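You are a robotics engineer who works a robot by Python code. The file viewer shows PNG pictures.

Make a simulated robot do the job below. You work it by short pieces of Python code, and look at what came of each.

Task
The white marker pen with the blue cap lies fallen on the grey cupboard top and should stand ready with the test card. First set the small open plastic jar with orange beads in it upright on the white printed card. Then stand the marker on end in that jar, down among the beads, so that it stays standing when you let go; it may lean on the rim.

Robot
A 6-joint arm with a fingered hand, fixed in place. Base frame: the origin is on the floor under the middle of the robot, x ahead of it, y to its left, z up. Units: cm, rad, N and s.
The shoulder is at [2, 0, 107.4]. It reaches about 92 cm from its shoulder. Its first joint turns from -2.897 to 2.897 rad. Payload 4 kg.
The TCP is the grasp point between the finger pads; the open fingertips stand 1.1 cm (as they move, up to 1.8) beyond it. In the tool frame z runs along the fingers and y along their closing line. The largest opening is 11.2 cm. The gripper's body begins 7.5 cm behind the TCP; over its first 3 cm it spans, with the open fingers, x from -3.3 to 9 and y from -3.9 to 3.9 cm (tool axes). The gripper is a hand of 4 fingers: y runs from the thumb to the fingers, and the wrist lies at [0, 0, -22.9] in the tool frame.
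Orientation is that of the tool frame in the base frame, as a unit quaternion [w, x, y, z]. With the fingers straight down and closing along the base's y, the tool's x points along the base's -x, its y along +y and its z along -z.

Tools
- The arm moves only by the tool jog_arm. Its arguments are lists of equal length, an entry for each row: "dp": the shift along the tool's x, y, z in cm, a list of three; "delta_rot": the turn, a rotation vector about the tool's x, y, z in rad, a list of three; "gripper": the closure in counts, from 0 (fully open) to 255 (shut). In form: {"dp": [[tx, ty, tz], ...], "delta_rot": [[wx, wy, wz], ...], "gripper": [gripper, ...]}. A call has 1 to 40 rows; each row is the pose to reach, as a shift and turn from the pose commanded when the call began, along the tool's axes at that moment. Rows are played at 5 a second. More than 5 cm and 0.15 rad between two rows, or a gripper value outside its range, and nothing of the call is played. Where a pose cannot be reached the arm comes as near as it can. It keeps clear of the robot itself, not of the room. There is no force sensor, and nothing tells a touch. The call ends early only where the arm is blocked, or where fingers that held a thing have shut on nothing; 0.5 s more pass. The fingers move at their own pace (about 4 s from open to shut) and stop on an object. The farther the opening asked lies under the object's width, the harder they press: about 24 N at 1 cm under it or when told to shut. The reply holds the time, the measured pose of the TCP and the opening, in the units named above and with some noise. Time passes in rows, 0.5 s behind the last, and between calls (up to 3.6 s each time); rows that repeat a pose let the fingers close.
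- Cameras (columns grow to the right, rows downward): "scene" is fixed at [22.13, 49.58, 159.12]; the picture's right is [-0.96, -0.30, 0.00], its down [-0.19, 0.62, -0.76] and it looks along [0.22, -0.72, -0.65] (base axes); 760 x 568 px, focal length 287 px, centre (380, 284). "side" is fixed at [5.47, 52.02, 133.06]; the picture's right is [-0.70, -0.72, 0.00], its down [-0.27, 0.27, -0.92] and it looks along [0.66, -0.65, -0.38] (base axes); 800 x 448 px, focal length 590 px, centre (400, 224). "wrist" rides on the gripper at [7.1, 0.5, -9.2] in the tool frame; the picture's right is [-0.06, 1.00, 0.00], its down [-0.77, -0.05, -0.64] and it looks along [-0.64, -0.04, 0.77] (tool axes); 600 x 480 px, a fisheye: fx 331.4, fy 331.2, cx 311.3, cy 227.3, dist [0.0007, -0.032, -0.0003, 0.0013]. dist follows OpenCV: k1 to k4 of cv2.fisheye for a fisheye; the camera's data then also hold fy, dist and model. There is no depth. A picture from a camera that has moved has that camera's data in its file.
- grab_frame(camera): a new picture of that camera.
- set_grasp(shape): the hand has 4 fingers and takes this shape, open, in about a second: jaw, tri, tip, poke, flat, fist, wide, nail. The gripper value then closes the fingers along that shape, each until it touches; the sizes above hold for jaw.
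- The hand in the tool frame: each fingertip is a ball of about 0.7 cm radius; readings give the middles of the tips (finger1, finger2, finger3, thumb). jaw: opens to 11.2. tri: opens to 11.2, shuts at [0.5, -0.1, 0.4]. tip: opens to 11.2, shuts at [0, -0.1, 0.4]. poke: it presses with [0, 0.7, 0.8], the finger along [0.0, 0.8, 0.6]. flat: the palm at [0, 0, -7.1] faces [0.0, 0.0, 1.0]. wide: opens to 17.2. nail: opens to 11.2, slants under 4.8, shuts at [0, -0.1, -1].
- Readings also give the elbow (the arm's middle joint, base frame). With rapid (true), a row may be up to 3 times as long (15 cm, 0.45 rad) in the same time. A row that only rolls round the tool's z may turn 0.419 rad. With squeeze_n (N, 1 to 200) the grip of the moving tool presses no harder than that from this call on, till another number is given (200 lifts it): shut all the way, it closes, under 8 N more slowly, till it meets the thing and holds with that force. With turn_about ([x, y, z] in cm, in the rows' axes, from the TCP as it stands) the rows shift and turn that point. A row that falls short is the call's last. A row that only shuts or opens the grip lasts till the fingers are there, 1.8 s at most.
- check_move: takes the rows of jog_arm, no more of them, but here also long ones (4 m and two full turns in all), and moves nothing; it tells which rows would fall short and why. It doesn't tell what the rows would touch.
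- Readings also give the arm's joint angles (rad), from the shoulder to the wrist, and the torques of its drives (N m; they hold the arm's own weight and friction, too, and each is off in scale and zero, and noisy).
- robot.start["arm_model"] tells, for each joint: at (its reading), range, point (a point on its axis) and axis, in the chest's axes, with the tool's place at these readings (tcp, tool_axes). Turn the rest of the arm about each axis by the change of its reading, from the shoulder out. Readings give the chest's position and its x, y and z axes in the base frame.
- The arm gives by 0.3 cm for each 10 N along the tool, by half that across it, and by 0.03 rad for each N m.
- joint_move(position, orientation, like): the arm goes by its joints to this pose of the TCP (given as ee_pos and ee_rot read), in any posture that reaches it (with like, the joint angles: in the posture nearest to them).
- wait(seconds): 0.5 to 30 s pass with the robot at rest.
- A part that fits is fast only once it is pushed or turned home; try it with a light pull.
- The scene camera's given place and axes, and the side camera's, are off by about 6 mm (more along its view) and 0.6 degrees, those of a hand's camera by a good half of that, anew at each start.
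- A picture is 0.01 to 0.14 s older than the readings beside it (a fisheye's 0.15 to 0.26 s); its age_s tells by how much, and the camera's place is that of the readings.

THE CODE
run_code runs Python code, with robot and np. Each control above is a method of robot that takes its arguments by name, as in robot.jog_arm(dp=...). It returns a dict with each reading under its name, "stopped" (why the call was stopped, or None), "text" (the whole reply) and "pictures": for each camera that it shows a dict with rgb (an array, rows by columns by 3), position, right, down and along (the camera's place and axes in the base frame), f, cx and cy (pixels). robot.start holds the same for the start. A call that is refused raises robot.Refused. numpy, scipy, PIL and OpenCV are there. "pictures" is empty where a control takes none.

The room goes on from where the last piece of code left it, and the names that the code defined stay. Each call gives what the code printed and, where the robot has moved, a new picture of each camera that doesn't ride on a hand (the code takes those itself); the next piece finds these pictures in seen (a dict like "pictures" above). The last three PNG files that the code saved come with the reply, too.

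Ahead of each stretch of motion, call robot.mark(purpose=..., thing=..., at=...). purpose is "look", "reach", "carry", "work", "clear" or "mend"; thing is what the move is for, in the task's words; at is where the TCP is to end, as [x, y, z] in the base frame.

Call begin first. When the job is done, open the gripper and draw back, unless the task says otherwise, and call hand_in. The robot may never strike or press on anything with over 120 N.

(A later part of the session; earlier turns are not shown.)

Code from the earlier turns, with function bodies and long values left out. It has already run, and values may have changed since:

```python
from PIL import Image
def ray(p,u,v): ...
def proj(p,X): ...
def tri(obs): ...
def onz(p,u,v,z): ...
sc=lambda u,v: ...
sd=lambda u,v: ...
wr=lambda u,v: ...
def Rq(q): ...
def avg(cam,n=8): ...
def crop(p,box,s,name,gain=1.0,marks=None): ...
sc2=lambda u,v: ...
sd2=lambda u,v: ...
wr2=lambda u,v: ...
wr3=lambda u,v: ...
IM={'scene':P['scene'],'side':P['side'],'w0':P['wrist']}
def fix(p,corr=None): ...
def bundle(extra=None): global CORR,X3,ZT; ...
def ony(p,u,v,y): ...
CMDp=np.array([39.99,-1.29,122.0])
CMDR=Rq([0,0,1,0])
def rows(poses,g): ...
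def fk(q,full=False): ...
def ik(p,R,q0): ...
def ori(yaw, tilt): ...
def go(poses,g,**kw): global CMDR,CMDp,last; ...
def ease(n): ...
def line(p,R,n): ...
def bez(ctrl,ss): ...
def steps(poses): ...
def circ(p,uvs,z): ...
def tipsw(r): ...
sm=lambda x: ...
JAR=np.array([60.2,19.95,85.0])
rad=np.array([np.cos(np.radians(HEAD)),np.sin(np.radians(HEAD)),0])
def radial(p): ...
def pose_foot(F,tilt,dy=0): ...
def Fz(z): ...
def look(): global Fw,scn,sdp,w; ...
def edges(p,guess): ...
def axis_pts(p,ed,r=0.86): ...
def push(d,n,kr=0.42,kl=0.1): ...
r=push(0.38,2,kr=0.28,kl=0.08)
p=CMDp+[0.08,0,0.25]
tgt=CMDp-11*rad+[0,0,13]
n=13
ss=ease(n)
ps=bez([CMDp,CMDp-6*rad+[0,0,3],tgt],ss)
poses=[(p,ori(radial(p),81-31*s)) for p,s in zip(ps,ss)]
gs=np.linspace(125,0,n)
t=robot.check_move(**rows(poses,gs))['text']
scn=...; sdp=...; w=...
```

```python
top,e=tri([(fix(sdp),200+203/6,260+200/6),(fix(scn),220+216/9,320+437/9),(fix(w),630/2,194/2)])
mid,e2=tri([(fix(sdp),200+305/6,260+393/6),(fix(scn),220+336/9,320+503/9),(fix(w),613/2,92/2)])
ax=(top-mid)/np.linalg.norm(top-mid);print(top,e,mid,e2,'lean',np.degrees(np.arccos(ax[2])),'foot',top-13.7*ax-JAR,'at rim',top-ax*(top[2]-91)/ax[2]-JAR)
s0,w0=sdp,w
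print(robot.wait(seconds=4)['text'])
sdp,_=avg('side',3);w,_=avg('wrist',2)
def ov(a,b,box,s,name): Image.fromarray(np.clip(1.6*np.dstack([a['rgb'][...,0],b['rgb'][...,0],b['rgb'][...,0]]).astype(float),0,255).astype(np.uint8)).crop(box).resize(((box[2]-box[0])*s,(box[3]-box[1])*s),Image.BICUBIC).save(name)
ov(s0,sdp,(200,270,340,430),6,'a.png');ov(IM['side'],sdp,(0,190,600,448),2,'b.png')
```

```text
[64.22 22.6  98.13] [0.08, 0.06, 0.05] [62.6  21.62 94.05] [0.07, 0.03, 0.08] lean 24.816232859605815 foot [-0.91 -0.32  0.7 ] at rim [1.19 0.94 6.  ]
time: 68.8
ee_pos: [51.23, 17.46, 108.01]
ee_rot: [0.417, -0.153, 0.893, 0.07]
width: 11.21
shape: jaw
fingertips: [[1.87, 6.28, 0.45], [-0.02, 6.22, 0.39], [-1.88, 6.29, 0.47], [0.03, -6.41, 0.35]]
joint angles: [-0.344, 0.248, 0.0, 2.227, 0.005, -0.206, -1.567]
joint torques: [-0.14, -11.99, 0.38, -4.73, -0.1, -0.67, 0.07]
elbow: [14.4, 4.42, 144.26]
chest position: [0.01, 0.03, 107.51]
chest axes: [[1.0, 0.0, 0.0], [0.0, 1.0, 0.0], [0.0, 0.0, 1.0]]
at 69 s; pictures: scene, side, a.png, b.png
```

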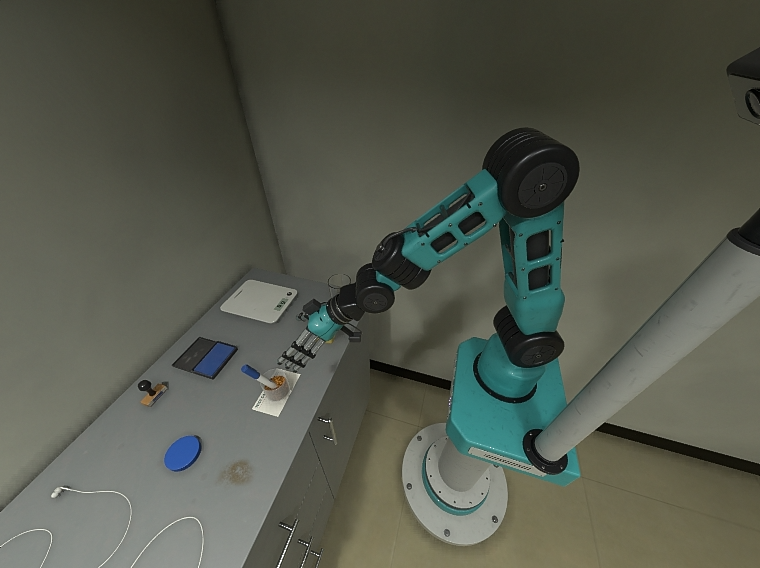

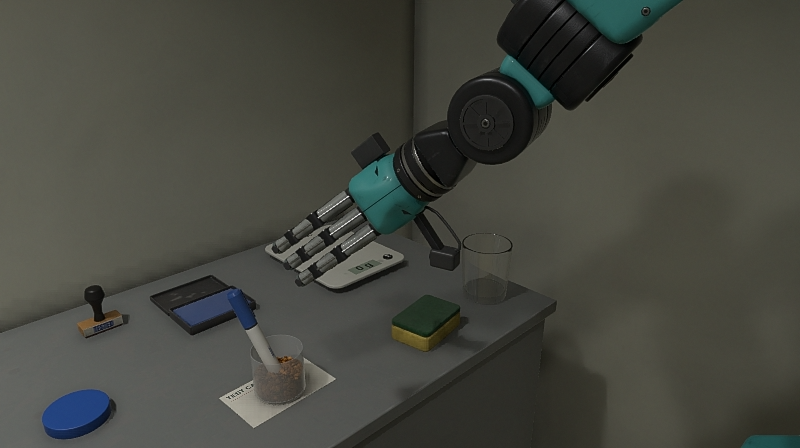

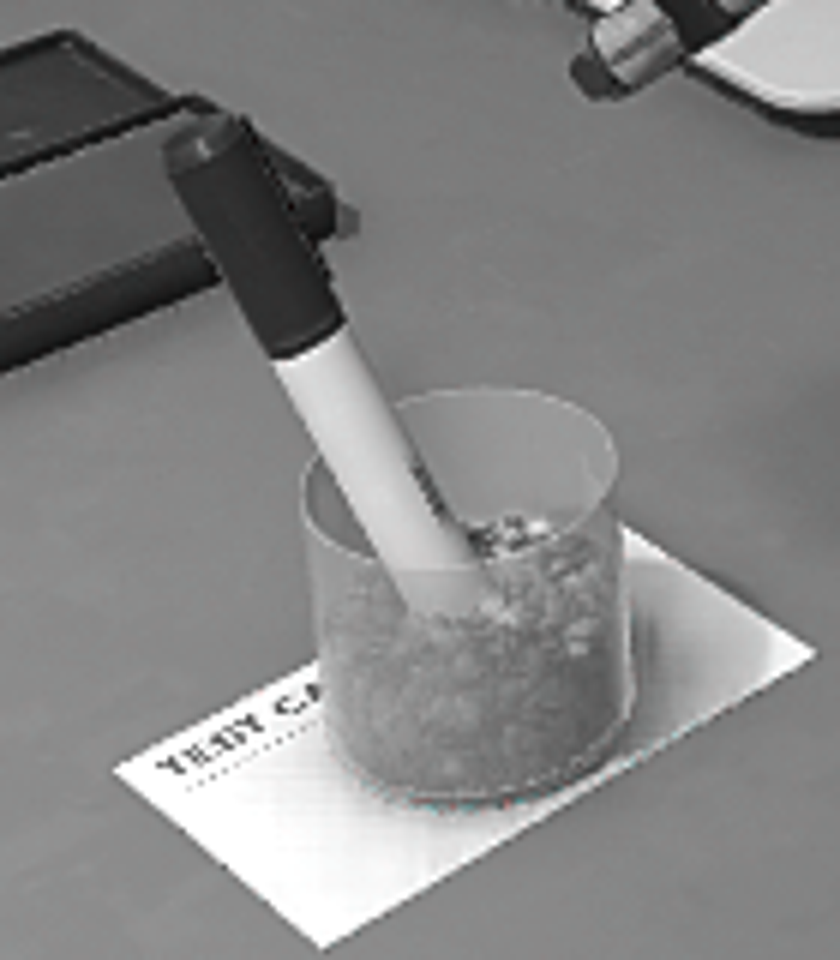

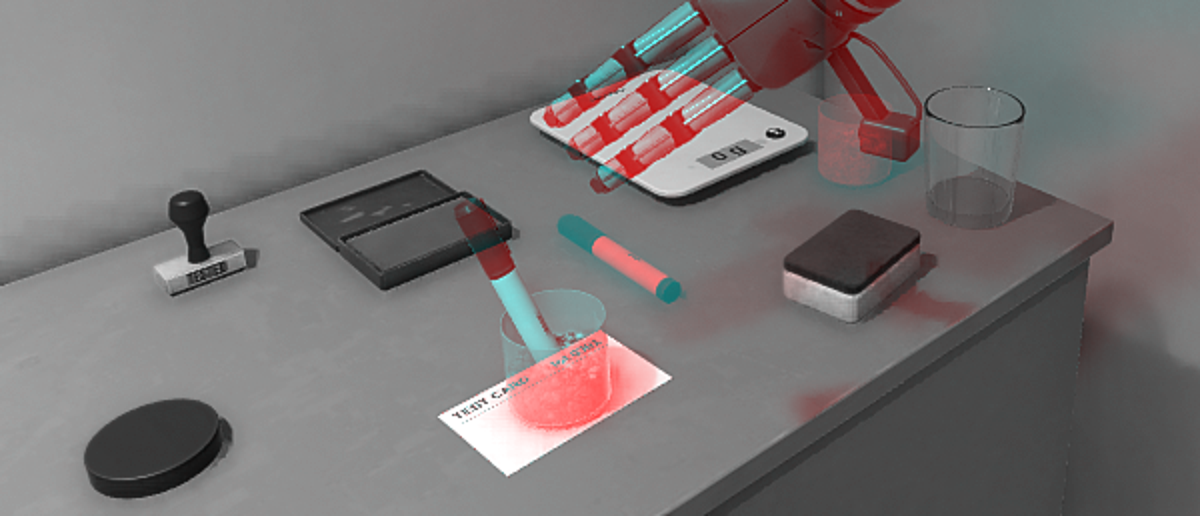

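Request:
hand_in()

```text
Handed in.
```

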